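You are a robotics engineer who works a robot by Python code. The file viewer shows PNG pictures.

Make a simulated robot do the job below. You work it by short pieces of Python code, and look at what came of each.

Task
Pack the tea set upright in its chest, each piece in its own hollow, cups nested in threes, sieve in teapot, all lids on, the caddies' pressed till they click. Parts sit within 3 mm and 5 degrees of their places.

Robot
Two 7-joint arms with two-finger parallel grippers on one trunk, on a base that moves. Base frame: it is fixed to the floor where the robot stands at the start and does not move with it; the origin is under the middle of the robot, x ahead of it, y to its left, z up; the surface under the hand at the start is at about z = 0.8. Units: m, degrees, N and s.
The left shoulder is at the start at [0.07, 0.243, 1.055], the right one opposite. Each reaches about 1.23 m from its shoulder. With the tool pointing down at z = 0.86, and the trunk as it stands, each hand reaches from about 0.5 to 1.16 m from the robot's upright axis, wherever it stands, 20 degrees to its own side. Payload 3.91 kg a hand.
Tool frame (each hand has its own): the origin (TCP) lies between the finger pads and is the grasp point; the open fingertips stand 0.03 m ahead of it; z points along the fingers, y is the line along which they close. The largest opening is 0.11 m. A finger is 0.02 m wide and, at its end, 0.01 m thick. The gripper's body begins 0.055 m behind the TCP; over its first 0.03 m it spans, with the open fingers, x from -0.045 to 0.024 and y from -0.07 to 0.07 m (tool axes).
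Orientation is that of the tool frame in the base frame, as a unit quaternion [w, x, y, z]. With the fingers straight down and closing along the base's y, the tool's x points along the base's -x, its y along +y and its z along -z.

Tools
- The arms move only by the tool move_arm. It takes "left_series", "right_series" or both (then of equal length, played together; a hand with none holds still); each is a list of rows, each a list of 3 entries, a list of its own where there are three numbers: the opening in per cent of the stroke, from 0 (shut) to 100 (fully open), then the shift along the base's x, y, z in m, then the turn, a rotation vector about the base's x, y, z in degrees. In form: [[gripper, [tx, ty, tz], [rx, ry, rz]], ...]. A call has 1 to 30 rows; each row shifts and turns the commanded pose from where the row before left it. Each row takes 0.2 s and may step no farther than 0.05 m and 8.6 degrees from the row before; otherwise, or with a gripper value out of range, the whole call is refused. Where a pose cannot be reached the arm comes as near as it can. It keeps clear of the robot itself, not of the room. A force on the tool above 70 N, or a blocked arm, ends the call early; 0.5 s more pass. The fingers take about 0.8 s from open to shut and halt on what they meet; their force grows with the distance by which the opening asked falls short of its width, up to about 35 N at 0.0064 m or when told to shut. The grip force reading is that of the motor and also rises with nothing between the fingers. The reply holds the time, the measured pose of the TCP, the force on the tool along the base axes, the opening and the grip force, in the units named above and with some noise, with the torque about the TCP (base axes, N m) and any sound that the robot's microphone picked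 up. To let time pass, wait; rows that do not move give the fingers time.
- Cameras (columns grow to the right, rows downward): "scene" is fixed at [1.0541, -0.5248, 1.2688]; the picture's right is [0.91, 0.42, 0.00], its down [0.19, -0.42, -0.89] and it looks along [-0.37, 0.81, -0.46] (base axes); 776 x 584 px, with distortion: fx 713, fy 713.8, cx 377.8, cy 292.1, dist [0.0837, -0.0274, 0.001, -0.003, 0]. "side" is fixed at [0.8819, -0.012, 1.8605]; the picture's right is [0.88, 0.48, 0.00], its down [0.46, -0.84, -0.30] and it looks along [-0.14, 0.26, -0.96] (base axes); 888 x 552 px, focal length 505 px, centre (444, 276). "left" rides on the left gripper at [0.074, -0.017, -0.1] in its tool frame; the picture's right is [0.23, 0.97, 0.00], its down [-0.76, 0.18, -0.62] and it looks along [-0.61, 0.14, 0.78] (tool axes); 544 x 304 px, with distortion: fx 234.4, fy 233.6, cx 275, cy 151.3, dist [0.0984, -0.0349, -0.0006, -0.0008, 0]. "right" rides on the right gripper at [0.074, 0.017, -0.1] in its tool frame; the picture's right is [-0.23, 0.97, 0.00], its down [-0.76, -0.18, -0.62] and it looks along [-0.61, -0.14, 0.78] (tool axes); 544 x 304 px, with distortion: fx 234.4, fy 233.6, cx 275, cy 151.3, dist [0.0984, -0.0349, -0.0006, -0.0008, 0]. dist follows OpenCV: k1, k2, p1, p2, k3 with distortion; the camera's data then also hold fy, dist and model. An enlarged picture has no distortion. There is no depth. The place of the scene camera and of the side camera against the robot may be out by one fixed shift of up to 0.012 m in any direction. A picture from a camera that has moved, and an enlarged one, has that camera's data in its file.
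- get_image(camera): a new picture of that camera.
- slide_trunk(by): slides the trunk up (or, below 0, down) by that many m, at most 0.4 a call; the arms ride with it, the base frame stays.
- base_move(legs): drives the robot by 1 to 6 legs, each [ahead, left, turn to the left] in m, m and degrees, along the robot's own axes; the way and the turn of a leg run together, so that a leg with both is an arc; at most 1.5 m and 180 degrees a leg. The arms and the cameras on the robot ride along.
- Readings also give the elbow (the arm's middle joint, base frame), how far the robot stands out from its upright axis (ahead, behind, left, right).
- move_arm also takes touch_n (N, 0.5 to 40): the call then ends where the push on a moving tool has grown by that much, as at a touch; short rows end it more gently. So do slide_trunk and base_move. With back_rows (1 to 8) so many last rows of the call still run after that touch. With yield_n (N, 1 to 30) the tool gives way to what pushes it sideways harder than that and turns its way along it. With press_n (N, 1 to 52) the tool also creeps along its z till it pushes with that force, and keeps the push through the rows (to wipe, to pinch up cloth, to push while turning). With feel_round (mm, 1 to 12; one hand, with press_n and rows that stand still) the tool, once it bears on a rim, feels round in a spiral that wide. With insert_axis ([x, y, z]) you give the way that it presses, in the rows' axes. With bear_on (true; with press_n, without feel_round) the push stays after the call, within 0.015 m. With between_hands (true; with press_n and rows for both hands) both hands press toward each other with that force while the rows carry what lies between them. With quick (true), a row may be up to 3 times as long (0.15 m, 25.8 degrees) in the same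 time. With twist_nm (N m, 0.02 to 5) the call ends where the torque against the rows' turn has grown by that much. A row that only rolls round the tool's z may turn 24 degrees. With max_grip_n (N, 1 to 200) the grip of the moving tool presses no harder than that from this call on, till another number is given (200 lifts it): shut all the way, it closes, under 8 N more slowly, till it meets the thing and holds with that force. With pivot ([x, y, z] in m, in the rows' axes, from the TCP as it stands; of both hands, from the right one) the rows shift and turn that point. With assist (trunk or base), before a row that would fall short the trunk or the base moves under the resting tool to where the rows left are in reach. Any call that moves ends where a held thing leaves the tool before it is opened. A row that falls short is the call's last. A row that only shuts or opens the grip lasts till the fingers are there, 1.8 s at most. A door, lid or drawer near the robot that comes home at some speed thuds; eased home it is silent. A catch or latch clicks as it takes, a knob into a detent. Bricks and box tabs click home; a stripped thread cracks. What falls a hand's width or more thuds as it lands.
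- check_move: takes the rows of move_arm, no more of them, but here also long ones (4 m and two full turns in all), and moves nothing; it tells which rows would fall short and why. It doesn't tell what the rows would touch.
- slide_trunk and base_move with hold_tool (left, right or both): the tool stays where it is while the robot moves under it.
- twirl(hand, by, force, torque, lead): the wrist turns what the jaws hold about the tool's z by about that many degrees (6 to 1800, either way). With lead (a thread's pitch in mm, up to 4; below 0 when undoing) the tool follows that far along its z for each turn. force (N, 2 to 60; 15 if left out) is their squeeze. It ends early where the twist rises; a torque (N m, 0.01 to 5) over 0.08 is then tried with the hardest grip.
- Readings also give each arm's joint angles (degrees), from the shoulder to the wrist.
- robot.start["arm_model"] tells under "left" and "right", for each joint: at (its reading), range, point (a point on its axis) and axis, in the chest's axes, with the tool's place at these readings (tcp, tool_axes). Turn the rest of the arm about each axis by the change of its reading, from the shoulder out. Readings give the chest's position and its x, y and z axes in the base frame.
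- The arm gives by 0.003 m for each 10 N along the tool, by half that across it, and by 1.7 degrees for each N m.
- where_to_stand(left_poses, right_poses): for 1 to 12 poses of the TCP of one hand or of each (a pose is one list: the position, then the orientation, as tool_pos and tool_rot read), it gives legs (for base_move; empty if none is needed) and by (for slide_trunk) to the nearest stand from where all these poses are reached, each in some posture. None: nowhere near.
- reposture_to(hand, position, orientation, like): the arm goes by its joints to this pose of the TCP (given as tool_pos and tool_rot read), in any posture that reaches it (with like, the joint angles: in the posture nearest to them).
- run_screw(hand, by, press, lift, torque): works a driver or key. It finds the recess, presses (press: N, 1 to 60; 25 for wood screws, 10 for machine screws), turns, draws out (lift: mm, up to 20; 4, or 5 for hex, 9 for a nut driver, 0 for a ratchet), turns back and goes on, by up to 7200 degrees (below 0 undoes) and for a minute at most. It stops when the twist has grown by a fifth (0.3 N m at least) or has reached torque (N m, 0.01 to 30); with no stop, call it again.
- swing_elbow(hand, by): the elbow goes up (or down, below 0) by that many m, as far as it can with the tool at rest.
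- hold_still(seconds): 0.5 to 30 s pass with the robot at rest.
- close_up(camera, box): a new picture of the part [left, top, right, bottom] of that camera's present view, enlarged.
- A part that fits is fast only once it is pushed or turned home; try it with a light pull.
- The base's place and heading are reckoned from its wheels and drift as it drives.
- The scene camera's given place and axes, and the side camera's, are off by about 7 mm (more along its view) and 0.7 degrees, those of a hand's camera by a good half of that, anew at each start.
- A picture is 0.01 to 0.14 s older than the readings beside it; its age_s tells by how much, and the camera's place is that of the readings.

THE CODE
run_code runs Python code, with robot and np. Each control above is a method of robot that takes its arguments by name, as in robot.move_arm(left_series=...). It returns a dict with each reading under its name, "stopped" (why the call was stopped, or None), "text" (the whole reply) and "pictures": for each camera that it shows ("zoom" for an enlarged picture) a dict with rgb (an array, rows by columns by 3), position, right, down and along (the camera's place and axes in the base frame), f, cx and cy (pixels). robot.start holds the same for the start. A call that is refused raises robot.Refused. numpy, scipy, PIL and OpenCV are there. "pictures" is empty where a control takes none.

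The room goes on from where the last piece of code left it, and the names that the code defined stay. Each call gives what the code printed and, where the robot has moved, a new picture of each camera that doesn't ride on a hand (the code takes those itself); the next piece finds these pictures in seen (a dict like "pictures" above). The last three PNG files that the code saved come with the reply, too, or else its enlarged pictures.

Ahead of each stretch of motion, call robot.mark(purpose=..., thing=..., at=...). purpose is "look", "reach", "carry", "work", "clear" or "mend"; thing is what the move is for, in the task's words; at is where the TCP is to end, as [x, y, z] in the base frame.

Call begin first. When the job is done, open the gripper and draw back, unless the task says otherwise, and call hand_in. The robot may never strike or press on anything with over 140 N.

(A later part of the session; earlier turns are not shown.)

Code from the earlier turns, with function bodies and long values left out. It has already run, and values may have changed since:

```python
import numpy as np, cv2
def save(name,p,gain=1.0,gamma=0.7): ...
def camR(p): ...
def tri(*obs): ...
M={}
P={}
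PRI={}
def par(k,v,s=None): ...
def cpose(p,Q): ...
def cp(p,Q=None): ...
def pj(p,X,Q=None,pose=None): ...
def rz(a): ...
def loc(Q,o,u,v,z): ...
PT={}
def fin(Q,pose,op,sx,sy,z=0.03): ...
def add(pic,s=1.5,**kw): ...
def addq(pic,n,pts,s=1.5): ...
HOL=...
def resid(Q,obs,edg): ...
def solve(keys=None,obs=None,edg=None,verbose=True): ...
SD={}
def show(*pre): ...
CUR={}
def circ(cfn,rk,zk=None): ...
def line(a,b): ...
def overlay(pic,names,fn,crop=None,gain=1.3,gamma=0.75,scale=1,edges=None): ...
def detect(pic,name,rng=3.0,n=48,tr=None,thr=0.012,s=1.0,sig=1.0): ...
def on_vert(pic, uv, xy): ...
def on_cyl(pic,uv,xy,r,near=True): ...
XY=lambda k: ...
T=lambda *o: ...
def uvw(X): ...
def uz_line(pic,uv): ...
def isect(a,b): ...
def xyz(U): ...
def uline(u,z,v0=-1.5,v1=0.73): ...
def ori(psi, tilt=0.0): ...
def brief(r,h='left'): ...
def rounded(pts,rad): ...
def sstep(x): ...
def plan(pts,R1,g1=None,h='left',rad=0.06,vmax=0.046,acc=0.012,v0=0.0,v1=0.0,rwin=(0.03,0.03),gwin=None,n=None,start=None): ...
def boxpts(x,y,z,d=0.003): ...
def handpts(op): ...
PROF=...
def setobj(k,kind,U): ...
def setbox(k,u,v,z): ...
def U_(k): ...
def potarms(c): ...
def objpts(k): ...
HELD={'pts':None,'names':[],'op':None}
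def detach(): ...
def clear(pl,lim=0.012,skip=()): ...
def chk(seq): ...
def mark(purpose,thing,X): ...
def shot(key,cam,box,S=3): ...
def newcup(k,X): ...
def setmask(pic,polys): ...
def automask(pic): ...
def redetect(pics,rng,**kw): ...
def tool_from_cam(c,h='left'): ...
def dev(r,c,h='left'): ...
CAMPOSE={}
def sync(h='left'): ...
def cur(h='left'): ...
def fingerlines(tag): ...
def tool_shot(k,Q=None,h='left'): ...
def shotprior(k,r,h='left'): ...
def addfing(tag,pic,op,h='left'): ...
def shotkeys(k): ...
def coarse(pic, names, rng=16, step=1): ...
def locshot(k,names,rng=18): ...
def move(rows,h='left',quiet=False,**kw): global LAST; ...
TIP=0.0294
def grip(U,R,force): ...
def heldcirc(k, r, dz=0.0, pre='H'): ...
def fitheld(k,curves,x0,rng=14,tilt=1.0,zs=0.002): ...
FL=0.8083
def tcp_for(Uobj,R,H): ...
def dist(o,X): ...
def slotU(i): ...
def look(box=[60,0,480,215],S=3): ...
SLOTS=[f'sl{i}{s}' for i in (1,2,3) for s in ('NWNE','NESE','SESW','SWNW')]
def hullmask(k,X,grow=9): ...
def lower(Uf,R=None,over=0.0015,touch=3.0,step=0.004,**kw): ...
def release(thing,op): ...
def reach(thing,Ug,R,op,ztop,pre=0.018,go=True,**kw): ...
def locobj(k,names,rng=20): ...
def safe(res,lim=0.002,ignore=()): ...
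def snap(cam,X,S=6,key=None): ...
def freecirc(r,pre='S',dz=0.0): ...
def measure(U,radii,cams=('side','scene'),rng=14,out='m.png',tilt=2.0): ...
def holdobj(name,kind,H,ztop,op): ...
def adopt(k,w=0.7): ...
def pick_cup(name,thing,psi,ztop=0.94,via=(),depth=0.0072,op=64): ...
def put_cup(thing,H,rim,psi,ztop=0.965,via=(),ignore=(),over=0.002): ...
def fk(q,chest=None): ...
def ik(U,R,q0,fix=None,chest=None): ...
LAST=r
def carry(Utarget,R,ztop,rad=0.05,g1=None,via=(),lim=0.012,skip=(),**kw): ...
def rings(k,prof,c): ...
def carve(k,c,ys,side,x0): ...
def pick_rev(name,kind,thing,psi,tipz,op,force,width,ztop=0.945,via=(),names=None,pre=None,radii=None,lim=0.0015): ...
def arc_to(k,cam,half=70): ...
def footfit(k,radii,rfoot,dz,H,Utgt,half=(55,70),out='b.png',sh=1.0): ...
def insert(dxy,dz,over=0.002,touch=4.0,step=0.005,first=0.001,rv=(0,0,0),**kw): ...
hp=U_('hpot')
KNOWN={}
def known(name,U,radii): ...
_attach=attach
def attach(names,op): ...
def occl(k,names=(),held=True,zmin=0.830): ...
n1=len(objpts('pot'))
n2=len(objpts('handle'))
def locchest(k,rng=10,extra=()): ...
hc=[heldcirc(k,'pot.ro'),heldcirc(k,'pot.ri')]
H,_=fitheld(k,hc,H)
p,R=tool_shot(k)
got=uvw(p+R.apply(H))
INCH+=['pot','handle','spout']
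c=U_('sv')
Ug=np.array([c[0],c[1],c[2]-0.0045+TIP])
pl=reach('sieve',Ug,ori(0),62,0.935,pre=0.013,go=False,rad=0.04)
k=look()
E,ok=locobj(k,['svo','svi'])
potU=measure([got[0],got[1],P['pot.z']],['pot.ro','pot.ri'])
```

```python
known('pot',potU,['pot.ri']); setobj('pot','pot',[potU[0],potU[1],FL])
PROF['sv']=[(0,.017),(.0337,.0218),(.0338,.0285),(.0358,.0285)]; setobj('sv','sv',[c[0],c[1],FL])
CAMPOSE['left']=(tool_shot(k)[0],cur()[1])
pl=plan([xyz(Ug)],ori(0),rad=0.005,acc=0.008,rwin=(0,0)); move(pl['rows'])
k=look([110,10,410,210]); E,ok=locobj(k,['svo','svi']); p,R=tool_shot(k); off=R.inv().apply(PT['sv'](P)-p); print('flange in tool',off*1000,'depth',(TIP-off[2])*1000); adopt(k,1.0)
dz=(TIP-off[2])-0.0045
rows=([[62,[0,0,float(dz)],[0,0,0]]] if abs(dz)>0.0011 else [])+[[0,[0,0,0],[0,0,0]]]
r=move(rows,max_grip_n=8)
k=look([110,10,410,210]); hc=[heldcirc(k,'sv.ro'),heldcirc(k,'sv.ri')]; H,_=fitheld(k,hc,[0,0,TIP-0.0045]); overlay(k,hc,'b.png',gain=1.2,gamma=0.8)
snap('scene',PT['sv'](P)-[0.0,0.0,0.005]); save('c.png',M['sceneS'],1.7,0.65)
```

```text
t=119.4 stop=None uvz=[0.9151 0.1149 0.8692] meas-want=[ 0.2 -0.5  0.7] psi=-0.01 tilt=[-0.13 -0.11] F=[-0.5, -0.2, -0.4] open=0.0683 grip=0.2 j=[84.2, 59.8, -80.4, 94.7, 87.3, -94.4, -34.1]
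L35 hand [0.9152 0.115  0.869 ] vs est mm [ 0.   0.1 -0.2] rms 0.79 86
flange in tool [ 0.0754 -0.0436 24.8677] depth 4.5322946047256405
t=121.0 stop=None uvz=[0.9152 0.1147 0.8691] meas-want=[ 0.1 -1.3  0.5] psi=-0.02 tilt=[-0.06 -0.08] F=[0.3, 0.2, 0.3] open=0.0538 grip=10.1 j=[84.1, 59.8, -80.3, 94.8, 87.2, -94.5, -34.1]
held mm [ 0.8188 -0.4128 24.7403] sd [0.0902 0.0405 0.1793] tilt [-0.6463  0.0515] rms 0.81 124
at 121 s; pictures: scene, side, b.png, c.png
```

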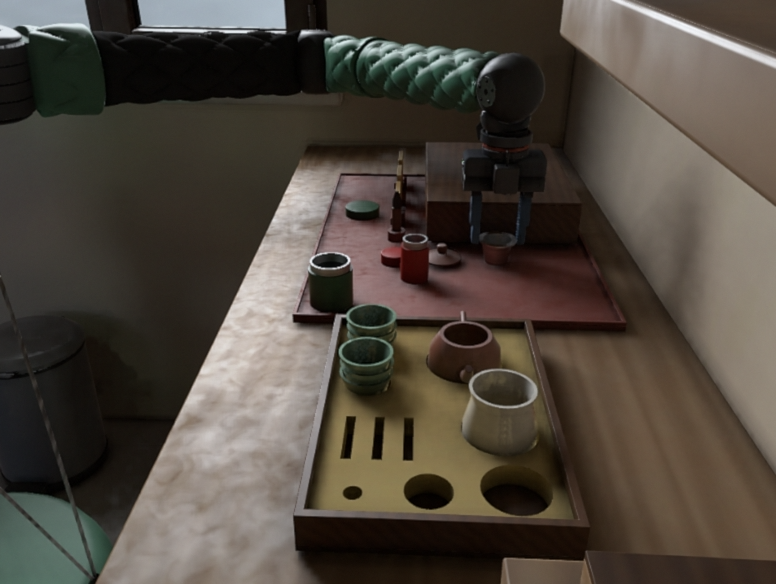

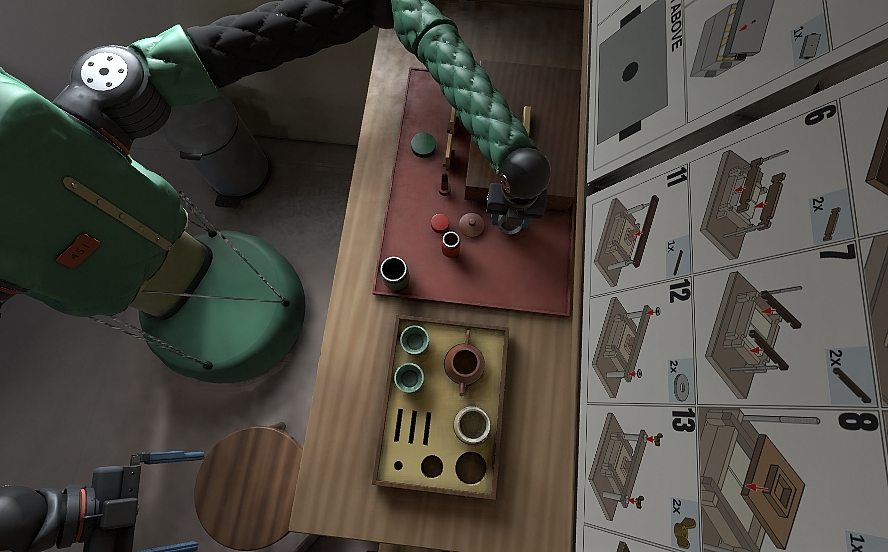

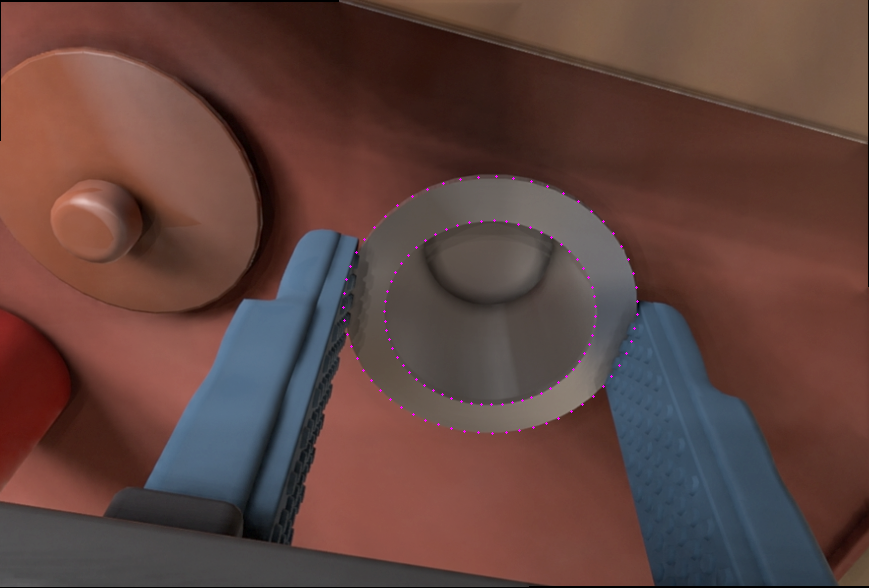

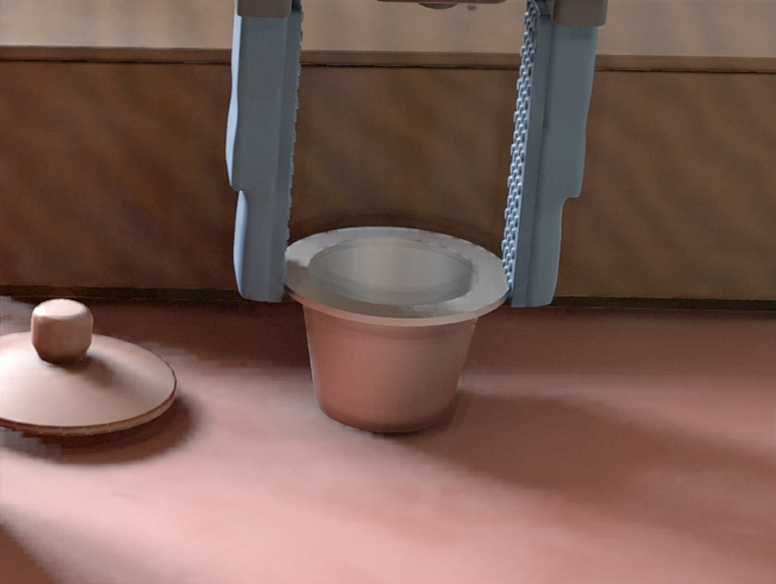

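```python
holdobj('sv','sv',H,0.0358,0.0545)
R=ori(0); Uf=tcp_for([potU[0],potU[1],0.87],R,H); Uf[2]=potU[2]+TIP
pl=carry(Uf+[0,0,0.013],R,0.965,rad=0.035,vmax=0.042); res=clear(pl); safe(res,0.0015,ignore=('tray','pot'))
mark('carry','sieve',xyz(Uf)); move(pl['rows'])
assert abs(LAST['left_opening']-0.054)<0.002
k=look([0,0,544,215]); E=locchest(k); adopt(k,1.0)
hc=[heldcirc(k,'sv.ro'),heldcirc(k,'sv.ri')]; H,_=fitheld(k,hc,H); p,R=tool_shot(k); got=uvw(p+R.apply(H)); print(got,(got-potU)*1000)
overlay(k,hc,'a.png',gain=1.1,gamma=0.9,edges=E)
assert np.abs((got-potU)[:2]).max()<0.004
r=insert((potU-got)[:2],uvw(p)[2]-Uf[2],over=0.0005,touch=2.5,step=0.004)
k=look([0,0,544,215]); E=locchest(k); adopt(k,1.0)
hc=[heldcirc(k,'sv.ro'),heldcirc(k,'sv.ri')]; H,_=fitheld(k,hc,H); p,R=tool_shot(k); got=uvw(p+R.apply(H)); print(got,(got-potU)*1000)
snap('scene',xyz(potU)); overlay('sceneS',hc[:1],'b.png',gain=1.5,gamma=0.7);
```

```text
15 rows; near: held-tray 2.0@1, held-pot -18.2@15, held-handle 10.3@15, held-spout 10.6@15
t=125.2 stop=None uvz=[ 0.8519 -0.199   0.9083] meas-want=[ 0.3 -0.4 -1.4] psi=-0.10 tilt=[-0.12  0.12] F=[0.7, 0.2, -1.9] open=0.0538 grip=9.9 j=[88.1, 33.3, -81.0, 88.4, 87.8, -97.6, -13.9]
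L37 hand [ 0.8523 -0.2     0.9076] vs est mm [ 0.4 -1.  -0.7] rms 0.3 181 sd [0.18 0.19 0.11]
held mm [ 0.6867 -0.3584 25.2319] sd [0.0937 0.0435 0.1902] tilt [-0.4182 -0.7832] rms 0.92 114
[ 0.852  -0.1992  0.8823] [ 0.5632 -1.1955 16.0957]
t=126.5 stop=None uvz=[ 0.8518 -0.1982  0.8954] meas-want=[-0.   2.4  1.1] psi=0.02 tilt=[-0.03  0.09] F=[0.4, 0.4, 0.0] open=0.0538 grip=9.7 j=[87.2, 33.7, -81.3, 88.8, 87.1, -96.8, -13.9]
L38 hand [ 0.852  -0.197   0.8966] vs est mm [0.2 1.2 1.1] rms 0.27 134 sd [0.19 0.19 0.19]
held mm [ 0.2864 -0.1022 25.5548] sd [0.1017 0.0516 0.2026] tilt [ 0.0314 -0.3658] rms 0.7 107
[ 0.8519 -0.1967  0.871 ] [0.4762 1.3376 4.7636]
at 127 s; pictures: scene, side, a.png, b.png
```

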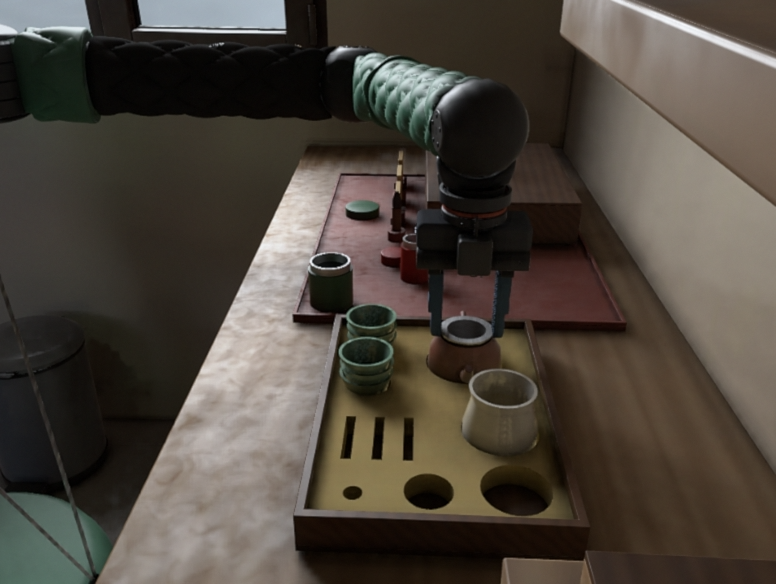

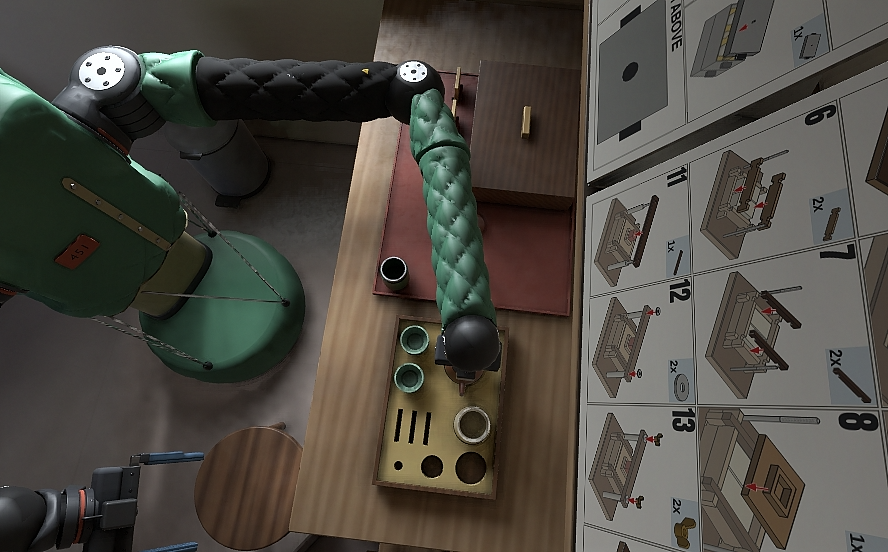

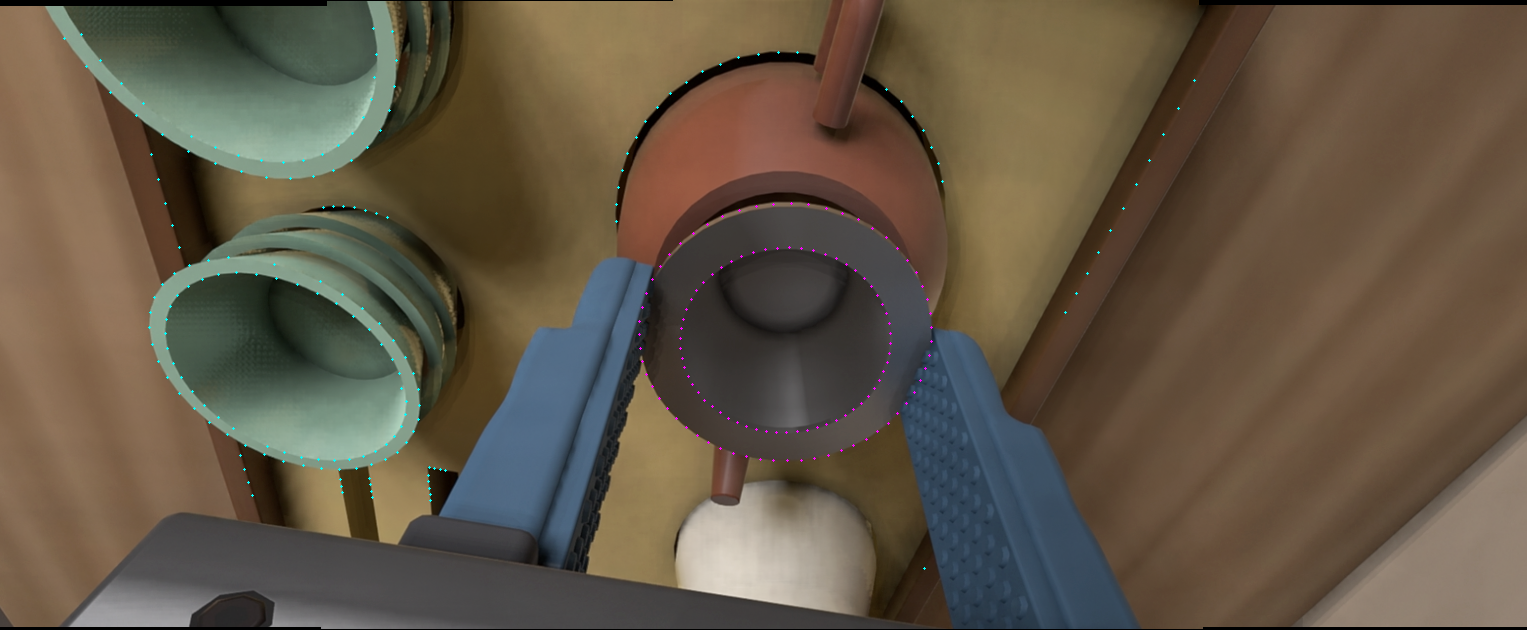

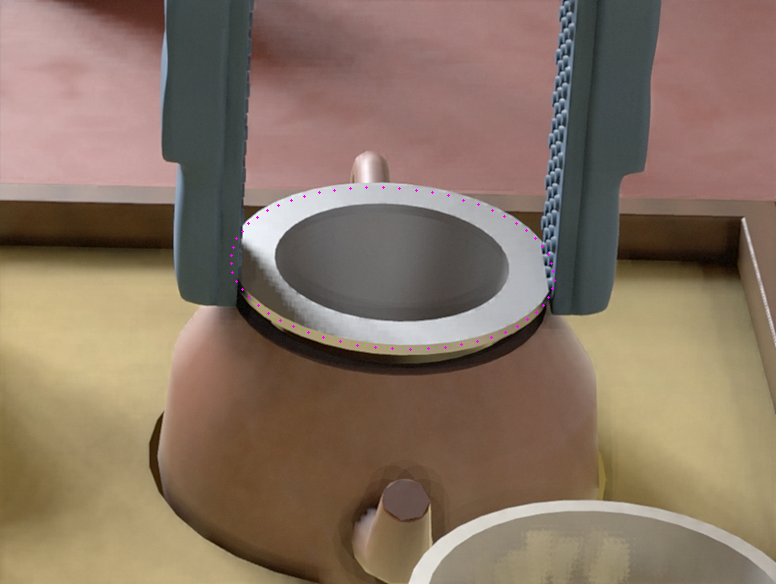

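```python
d=xyz([-0.0004,-0.0011,-0.0018]); r=move([[0,[float(x) for x in d],[0,0,0]]],touch_n=2.5)
release('sieve',58)
svU=measure(potU+[0,0,0.002],['sv.ro','sv.ri'],cams=('scene',))
```

```text
t=127.5 stop=stopped in row 1 (left hand): the force on the tool changed by as much as was asked; the commanded pose now lies on the row's line, as far along as the tool got uvz=[ 0.8524 -0.1971  0.8949] meas-want=[0.9 1.  0.2] psi=0.00 tilt=[-0.02  0.09] F=[0.0, 0.5, 1.7] open=0.0538 grip=10.2 j=[87.1, 33.6, -81.3, 88.7, 87.0, -96.7, -14.0]
   | stopped in row 1 (left hand): the force on the tool changed by as much as was asked; the commanded pose now lies on the row's line, as far along as the tool got
t=128.1 stop=None uvz=[ 0.8524 -0.197   0.8949] meas-want=[0.  0.5 0.1] psi=0.05 tilt=[-0.06  0.21] F=[0.4, 0.1, 0.2] open=0.0639 grip=0.0 j=[87.1, 33.7, -81.3, 88.8, 87.0, -96.8, -13.9]
measured [ 0.8518 -0.1958  0.868 ] off mm [ 0.4  2.3 -0.2] tilt [-0.1  0. ] rms 0.32 144
at 128 s; pictures: scene, side, m.png
```

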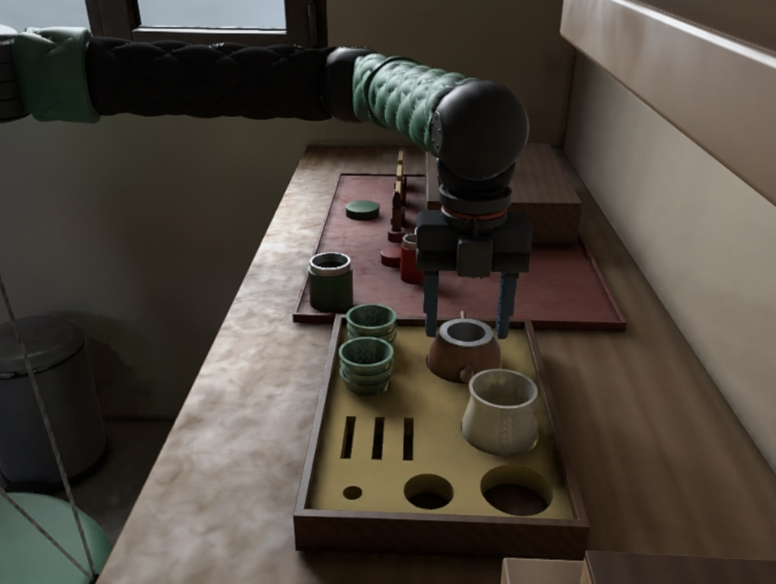

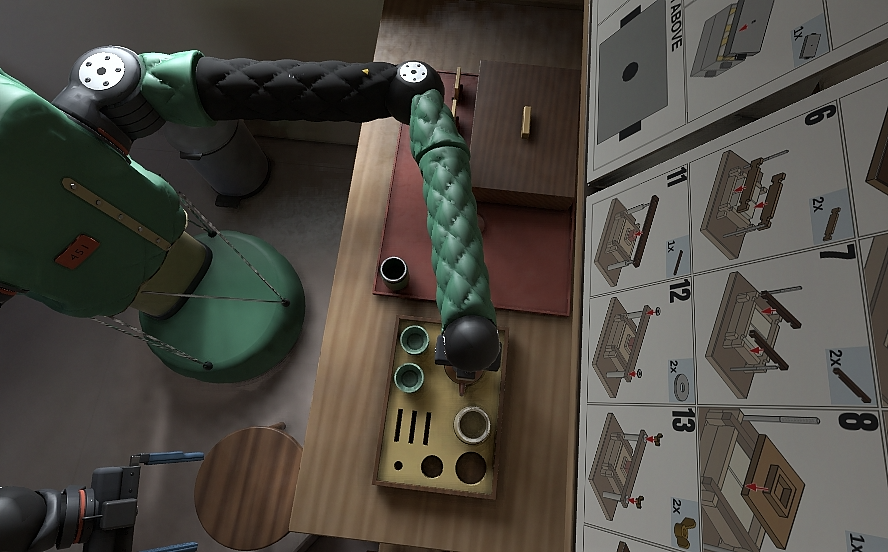

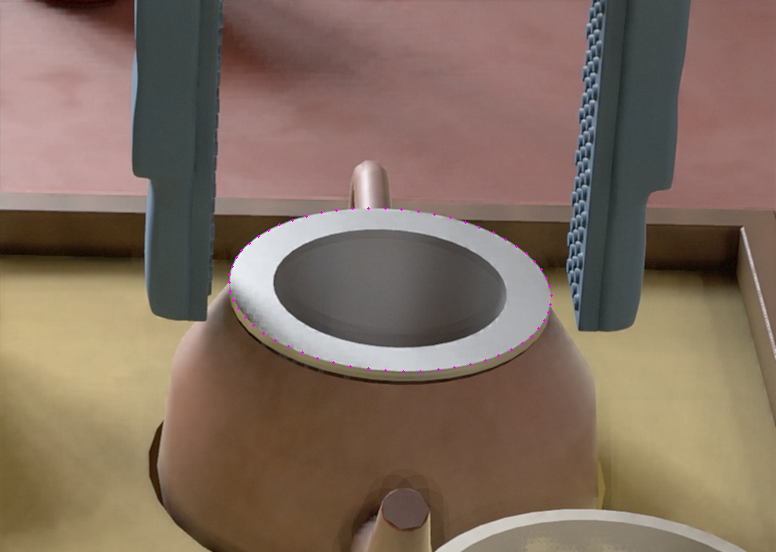

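```python
setobj('sv','sv',[svU[0],svU[1],svU[2]-0.0358]); INCH.append('sv'); KNOWN.pop('pot',None)
k=look([0,0,544,215]); E=locchest(k); adopt(k,1.0)
cs=[freecirc('sv.ro'),freecirc('sv.ri')]; PRI['S.z']=(0.868,0.002)
for r_ in (5,3,2):
    E2=[e for e in [detect(k,cs[1],r_,n=72),detect('sceneS',cs[0],r_,n=72),detect('sceneS',cs[1],r_,n=72)] if e]; solve(['S.x','S.y','S.z','S.r0','S.r1'],[],E2,False)
svU=uvw([P['S.'+a] for a in 'xyz']); print(svU,(svU-potU)*1000,(svU-hp)*1000,[resid(P,[],[e]).std().round(2) for e in E2])
overlay(k,cs,'a.png',gain=1.1,gamma=0.9,edges=E);
```

```text
L39 hand [ 0.852  -0.1968  0.8951] vs est mm [-0.4  0.2  0.2] rms 0.4 152 sd [0.18 0.19 0.11]
[ 0.8517 -0.1963  0.8683] [0.3006 1.7789 2.0532] [ 0.6394  1.0881 38.0933] [np.float64(0.61), np.float64(0.44), np.float64(0.09)]
at 128 s; pictures: a.png
```

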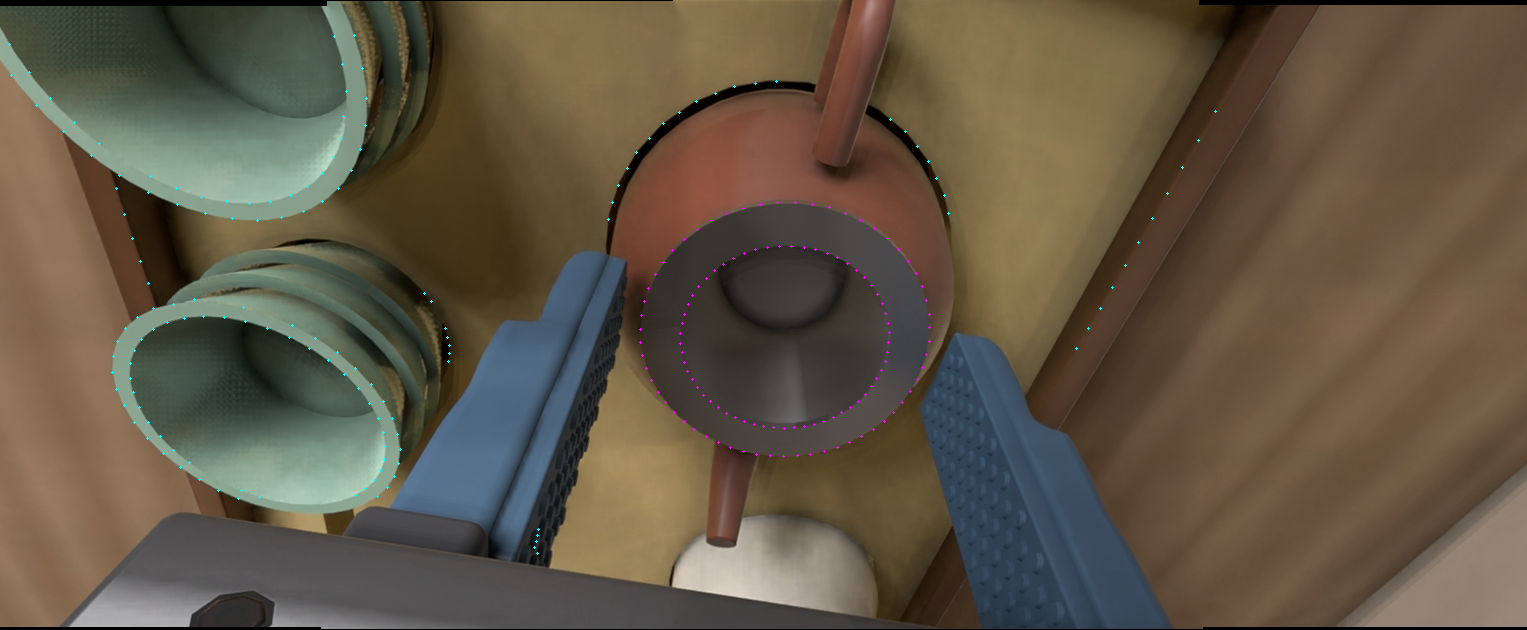

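```python
setobj('sv','sv',[svU[0],svU[1],svU[2]-0.0358]); known('sv',svU,['sv.ri'])
def arc_world(pic,c,half,far=True):
    d=cpose(M[pic],P)[0]-c; a=np.arctan2(d[1],d[0])+(np.pi if far else 0); return [(a-np.radians(half),a+np.radians(half))]
P['pl.r']=0.028
for r_ in (6,4,2.5):
    E=[e for pic in ('side0','scene0z','L34','L35','left0') for e in [detect(pic,'plr',r_ if pic!='left0' else 2,n=60,tr=arc_world(pic,PT['pl'](P),100 if pic!='scene0z' else 75))] if e]
    E+=[detect('scene0z','plr',2,n=40,tr=[(a+0.5,b) for a,b in arc_world('scene0z',PT['pl'](P),70,False)])]
    solve(['pl.x','pl.y','pl.r','pl.zr'],[],E,False)
show('pl'); print([(e['pic'],resid(P,[],[e]).mean().round(1),resid(P,[],[e]).std().round(1)) for e in E],U_('pl'))
kn=rings('pl',[(0.0268,0.005),(0.0245,0.0073),(0.018,0.0073),(0.0,0.019),(0.006,0.028)],PT['pl'](P))
overlay('scene0z',['plr']+kn,'a.png',(290,200,560,400),gain=1.5,gamma=0.65,scale=4)
overlay('L35',['plr']+kn[:3],'b.png',(0,0,400,350),gain=1.2,gamma=0.8,scale=2)
for nm,pics in (('rl',('side0','scene0z','L2','L6','left0')),('gl',('side0','scene0','L1','L18','left0'))):
    P[nm+'.r']={'rl':0.0192,'gl':0.0282}[nm]; P[nm+'.z']=0.823
    for r_ in (6,4,2.5):
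        E=[e for pic in pics for e in [detect(pic,nm+'t',r_,n=60,tr=arc_world(pic,PT[nm](P),95))] if e]
        solve([nm+'.x',nm+'.y',nm+'.z',nm+'.r'],[],E,False)
    show(nm); print([(e['pic'],resid(P,[],[e]).mean().round(1),resid(P,[],[e]).std().round(1)) for e in E],U_(nm))
```

```text
pl.x=737.76±0.04  pl.y=405.63±0.04  pl.z=835.02±1.78  pl.r=28.63±0.03  pl.zr=816.43±0.03
[('side0', np.float64(-0.4), np.float64(0.7)), ('scene0z', np.float64(-0.5), np.float64(0.4)), ('L34', np.float64(0.4), np.float64(0.6)), ('L35', np.float64(0.2), np.float64(0.6)), ('left0', np.float64(-0.1), np.float64(0.4)), ('scene0z', np.float64(-0.2), np.float64(0.4))] [0.8347 0.1099 0.835 ]
rl.x=674.76±0.04  rl.y=375.85±0.03  rl.z=823.58±0.06  rl.r=20.04±0.04
[('side0', np.float64(-0.2), np.float64(0.5)), ('scene0z', np.float64(0.2), np.float64(0.8)), ('L2', np.float64(0.5), np.float64(0.3)), ('L6', np.float64(-0.2), np.float64(0.5)), ('left0', np.float64(-0.4), np.float64(0.3))] [0.7652 0.1051 0.8236]
gl.x=547.92±0.04  gl.y=530.80±0.05  gl.z=823.62±0.08  gl.r=28.97±0.05
[('side0', np.float64(-0.0), np.float64(0.8)), ('scene0', np.float64(0.3), np.float64(0.5)), ('L1', np.float64(-0.3), np.float64(0.8)), ('L18', np.float64(-0.0), np.float64(0.3)), ('left0', np.float64(0.2), np.float64(0.4))] [0.7033 0.2955 0.8236]
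at 128 s; pictures: a.png, b.png
```

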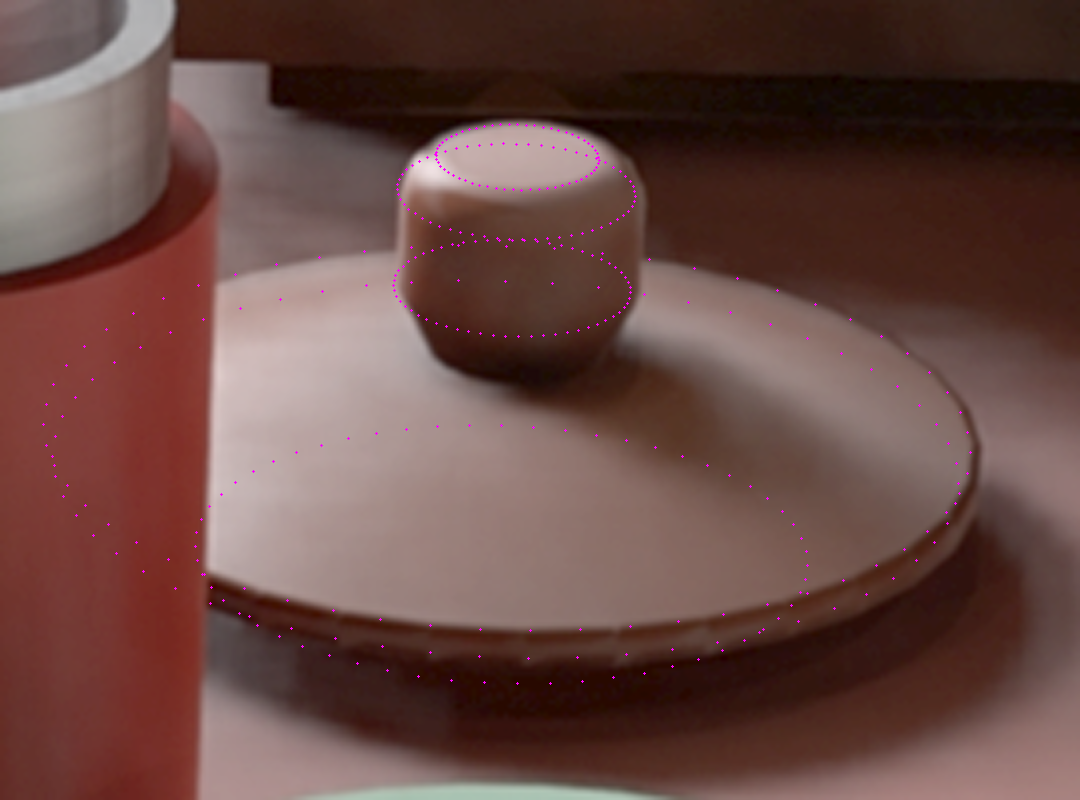

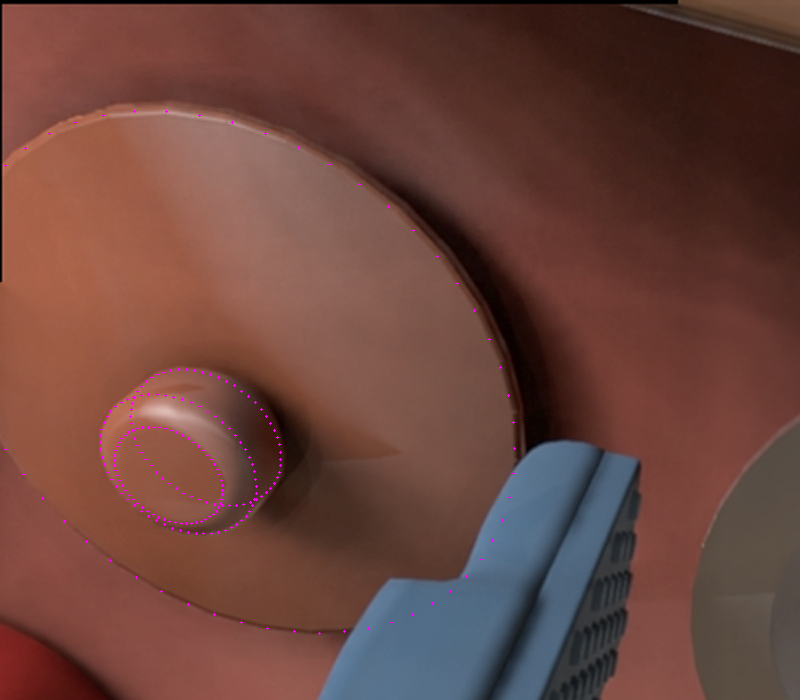

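```python
PROF['pl']=[(0,.019),(.006,.019),(.0061,.0286),(.0081,.0286),(.0137,.0075),(.0267,.0075)]; c=U_('pl'); setobj('pl','pl',[c[0],c[1],FL])
Ug=np.array([c[0],c[1],0.8248+TIP])
pl=reach('teapot lid',Ug,ori(0),27,0.935,pre=0.02,go=False,rad=0.04,gwin=(0.08,0.3)); safe(clear(pl),0.0015)
mark('reach','teapot lid',xyz(Ug)); move(pl['rows'])
k=look([110,10,410,210]); E,ok=locobj(k,['plr']); overlay(k,['plr']+kn[:3],'a.png',gain=1.2,gamma=0.8,edges=E); print(ok)
```

```text
13 rows; near: hand-pot 3.4@1, hand-sv 3.1@1, hand-pl 11.8@13
t=132.4 stop=None uvz=[0.8343 0.1097 0.874 ] meas-want=[-1.8 -0.8 -0.7] psi=0.06 tilt=[0.23 0.22] F=[-0.5, -0.4, -1.0] open=0.0313 grip=0.1 j=[83.8, 64.1, -80.0, 107.1, 88.2, -94.8, -26.0]
L40 hand [0.8332 0.1073 0.8724] vs est mm [-1.1 -2.5 -1.6] rms 0.84 37
False
at 132 s; pictures: scene, side, a.png
```

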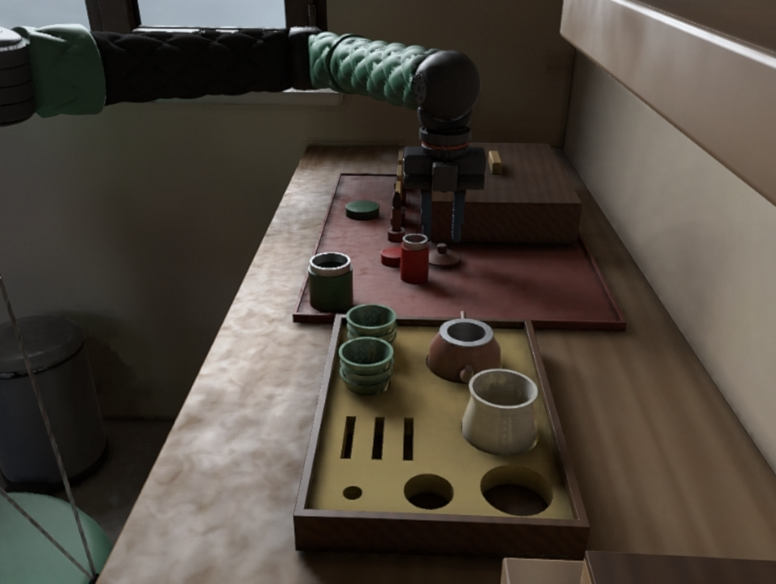

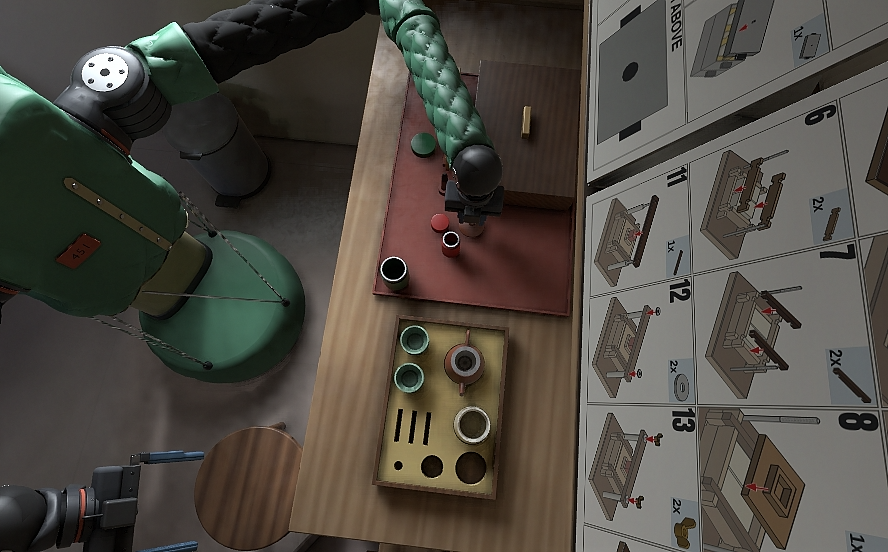

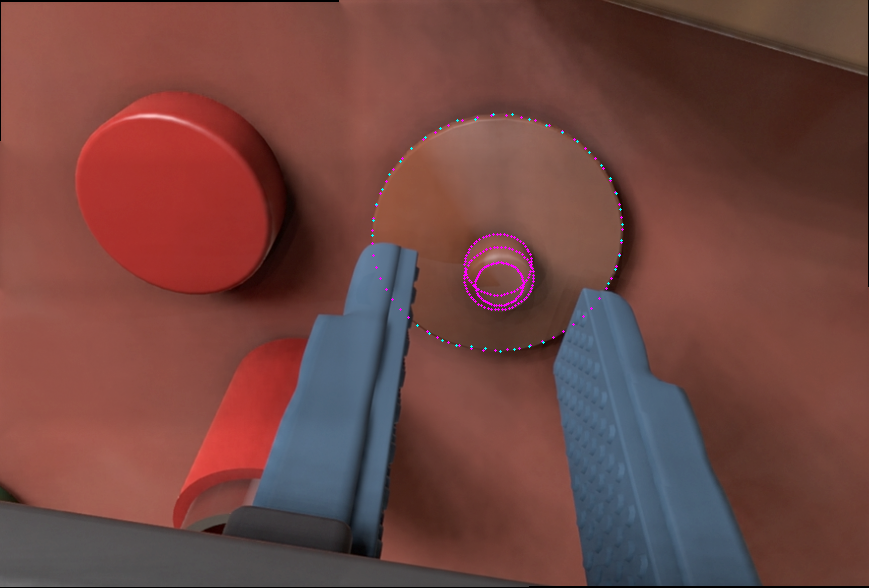

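```python
def arc(fn,rng_):
    a,b=rng_[0]; g=lambda Q,t: fn(Q,a+(b-a)*t); g.closed=False; return g
par('pl.zb',0.8143); CUR['plb']=circ(PT['pl'],'pl.r','pl.zb')
def locobj2(k,curves,rngs=(5,3,2)):
    d=camR(M[k])@(cur()[0]-tool_from_cam(M[k])[0])
    for i in range(3): P[f'{k}.t{i}']=d[i]; P[f'{k}.r{i}']=0
    sh=coarse(k,curves,16); X=curves[0](P,np.array([0.5]))[0]; pos,R=cpose(M[k],P); z=(R@(X-pos))[2]
    P[k+'.t0']-=sh[0]*z/M[k]['f']; P[k+'.t1']-=sh[1]*z/M[k]['f']
    for r_ in rngs:
        E=[e for n in curves for e in [detect(k,n,r_,n=36)] if e]; solve(shotkeys(k),[],E,False)
    rr=resid(P,[],E); p,R=tool_shot(k); d=uvw(p-cur()[0])*1000
    print(k,'hand',uvw(p),'vs est mm',d.round(1),'rms',[resid(P,[],[e]).std().round(2) for e in E],len(rr)); return E,(np.abs(d).max()<3.5 and rr.std()<1.0 and len(rr)>35)
X=PT['pl'](P)
E,ok=locobj2(k,[arc(CUR['plr'],arc_world(k,X,105)),arc(CUR['plb'],arc_world(k,X,65,False)),arc(CUR['rlt'],arc_world(k,PT['rl'](P),95))]); overlay(k,kn[:1],'a.png',gain=1.2,gamma=0.8,edges=E); assert ok
adopt(k); r=grip(Ug,ori(0),14)
k=look([110,10,410,210])
def capcurves(k,r,dz):
    near=arc_to(k,k,65); a=(near[0][0]+near[0][1])/2+np.pi
    return [arc(heldcirc(k,r),[(a-np.radians(105),a+np.radians(105))]),arc(heldcirc(k,r,dz),near)]
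hc=capcurves(k,'pl.r',0.0021); H,E=fitheld(k,hc,[0,0,Ug[2]-P['pl.zr']]); overlay(k,hc,'b.png',gain=1.2,gamma=0.8,edges=E)
print(uvw(cur()[0]+cur()[1].apply(H)))
```

```text
L40 hand [0.8331 0.1078 0.8729] vs est mm [-1.2 -1.9 -1.1] rms [np.float64(0.54), np.float64(0.83), np.float64(0.46)] 92
4 rows; near: 
t=134.7 stop=None uvz=[0.835  0.1103 0.8545] meas-want=[1.3 1.5 1. ] psi=0.09 tilt=[-0.06 -0.07] F=[-0.9, 0.5, 2.2] open=0.0135 grip=14.3 j=[82.4, 64.2, -80.1, 106.6, 87.5, -93.6, -26.6]
held mm [ 0.0447 -0.5751 38.2966] sd [0.0861 0.0446 0.2179] tilt [-1.1285  0.7519] rms 0.84 95
[0.8345 0.1103 0.8162]
at 135 s; pictures: scene, side, a.png, b.png
```

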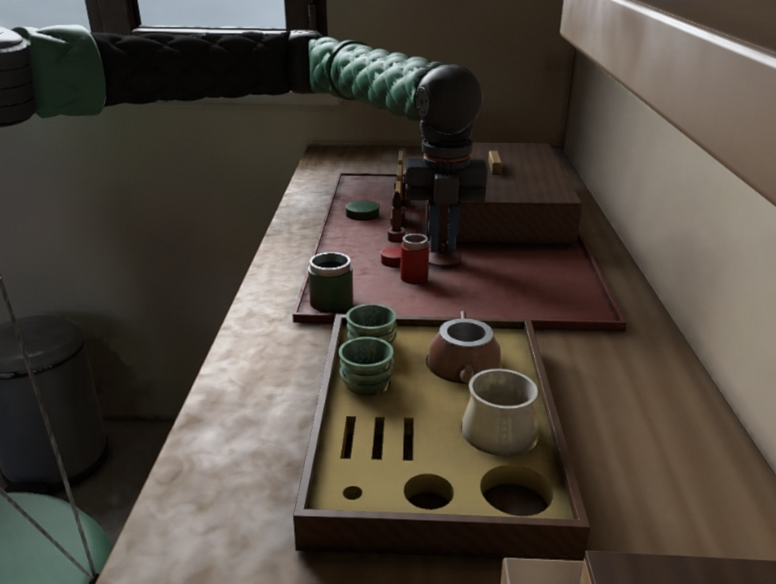

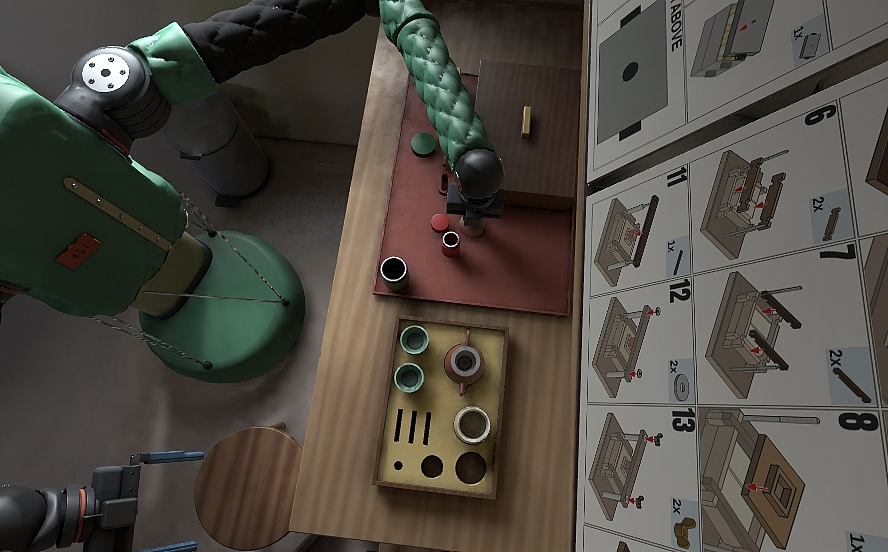

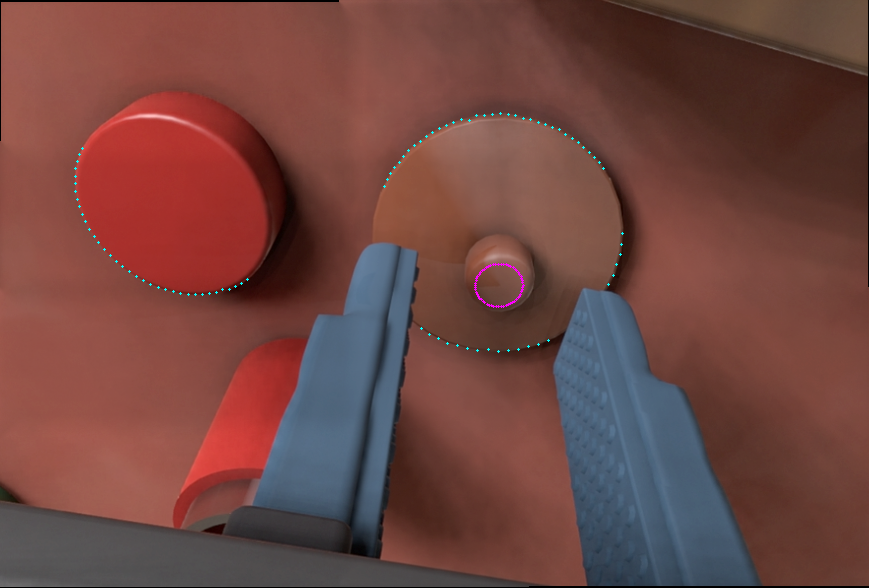

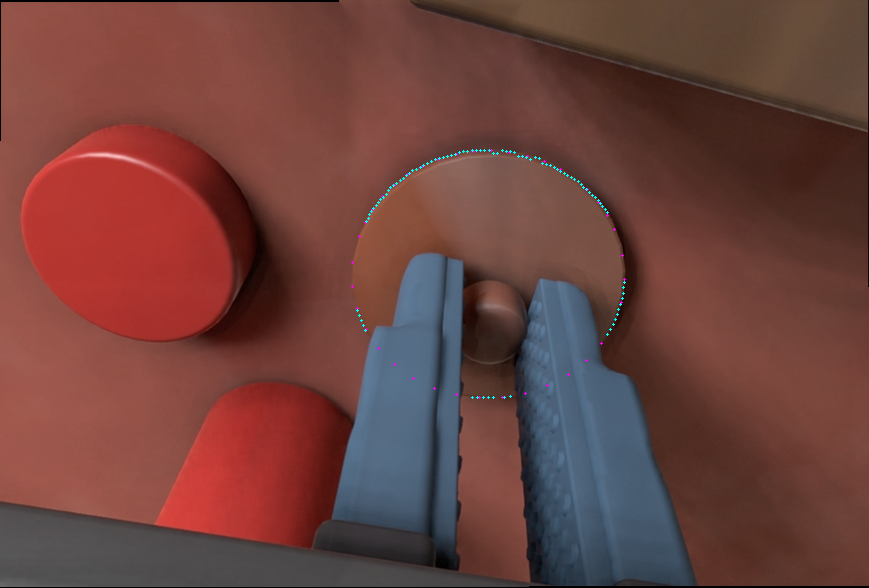

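```python
H[1]=-0.00035
p,R=cur(); U=uvw(p+R.apply(H)); setobj('pl','pl',[U[0],U[1],U[2]-0.0081]); attach(['pl'],0.015)
tg=np.array([svU[0]-0.0001,svU[1]-0.0005,svU[2]+0.0021]); R=ori(0); Uf=tcp_for(tg,R,H)
pl=carry(Uf+[0,0,0.0105],R,0.955,rad=0.032); safe(clear(pl),0.0015,ignore=('tray',))
mark('carry','teapot lid',xyz(Uf)); move(pl['rows'])
k=look([0,0,544,215]); E=locchest(k); adopt(k,1.0)
hc=capcurves(k,'pl.r',0.0021); H,E2=fitheld(k,hc,H,tilt=0.5)
def scenecap(k,hc,r,dz,Ut):
    ks=snap('scene',xyz(Ut)); near=arc_to(k,ks,65); a=(near[0][0]+near[0][1])/2+np.pi
    sc=[arc(heldcirc(k,r,dz),near),arc(heldcirc(k,r),near),arc(heldcirc(k,r),[(a-1.6,a-0.9)]),arc(heldcirc(k,r),[(a+0.9,a+1.6)])]
    for r_ in (5,3,2):
        E=[e for n in hc for e in [detect(k,n,2,n=60)] if e]+[e for n in sc for e in [detect(ks,n,r_,n=30,s=1.5)] if e]
        solve(['H.x','H.y','H.z','H.r0','H.r1'],[],E,False)
    H=np.array([P['H.'+a] for a in 'xyz']); p,R=tool_shot(k); got=uvw(p+R.apply(H))
    print('H',H*1000,'tilt',np.degrees([P['H.r0'],P['H.r1']]),'at',got,'off mm',(got-Ut)*1000,[(resid(P,[],[e]).mean().round(1),resid(P,[],[e]).std().round(1)) for e in E]); return H,got,E
H,got,E3=scenecap(k,hc,'pl.r',0.0021,tg)
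overlay(k,[],'a.png',gain=1.1,gamma=0.9,edges=E+E3); overlay('sceneS',['Ksv0'],'b.png',gain=1.5,gamma=0.7,edges=E3,scale=1.5);
```

```text
14 rows; near: held-tray 1.5@1, held-pot 6.5@14, held-sv 4.5@14
t=138.5 stop=None uvz=[ 0.8523 -0.1966  0.9196] meas-want=[1.4 0.8 1.5] psi=0.11 tilt=[-0.17  0.01] F=[-0.4, 0.3, -0.5] open=0.0135 grip=14.6 j=[87.5, 33.4, -79.6, 88.4, 87.4, -98.6, -14.1]
L42 hand [ 0.8537 -0.1965  0.9215] vs est mm [1.4 0.1 2. ] rms 0.23 240 sd [0.2  0.2  0.14]
held mm [ 0.156  -0.5194 38.7705] sd [0.0771 0.0397 0.1969] tilt [ 0.5859 -0.1812] rms 0.51 98
H [-0.1413 -0.2986 39.2931] tilt [ 0.4364 -2.6498] at [ 0.8534 -0.1967  0.8822] off mm [ 1.7987  0.1057 11.8299] [(np.float64(0.6), np.float64(1.3)), (np.float64(-0.1), np.float64(0.8)), (np.float64(0.6), np.float64(0.7)), (np.float64(0.7), np.float64(0.3)), (np.float64(0.0), np.float64(0.5))]
at 138 s; pictures: scene, side, a.png, b.png
```

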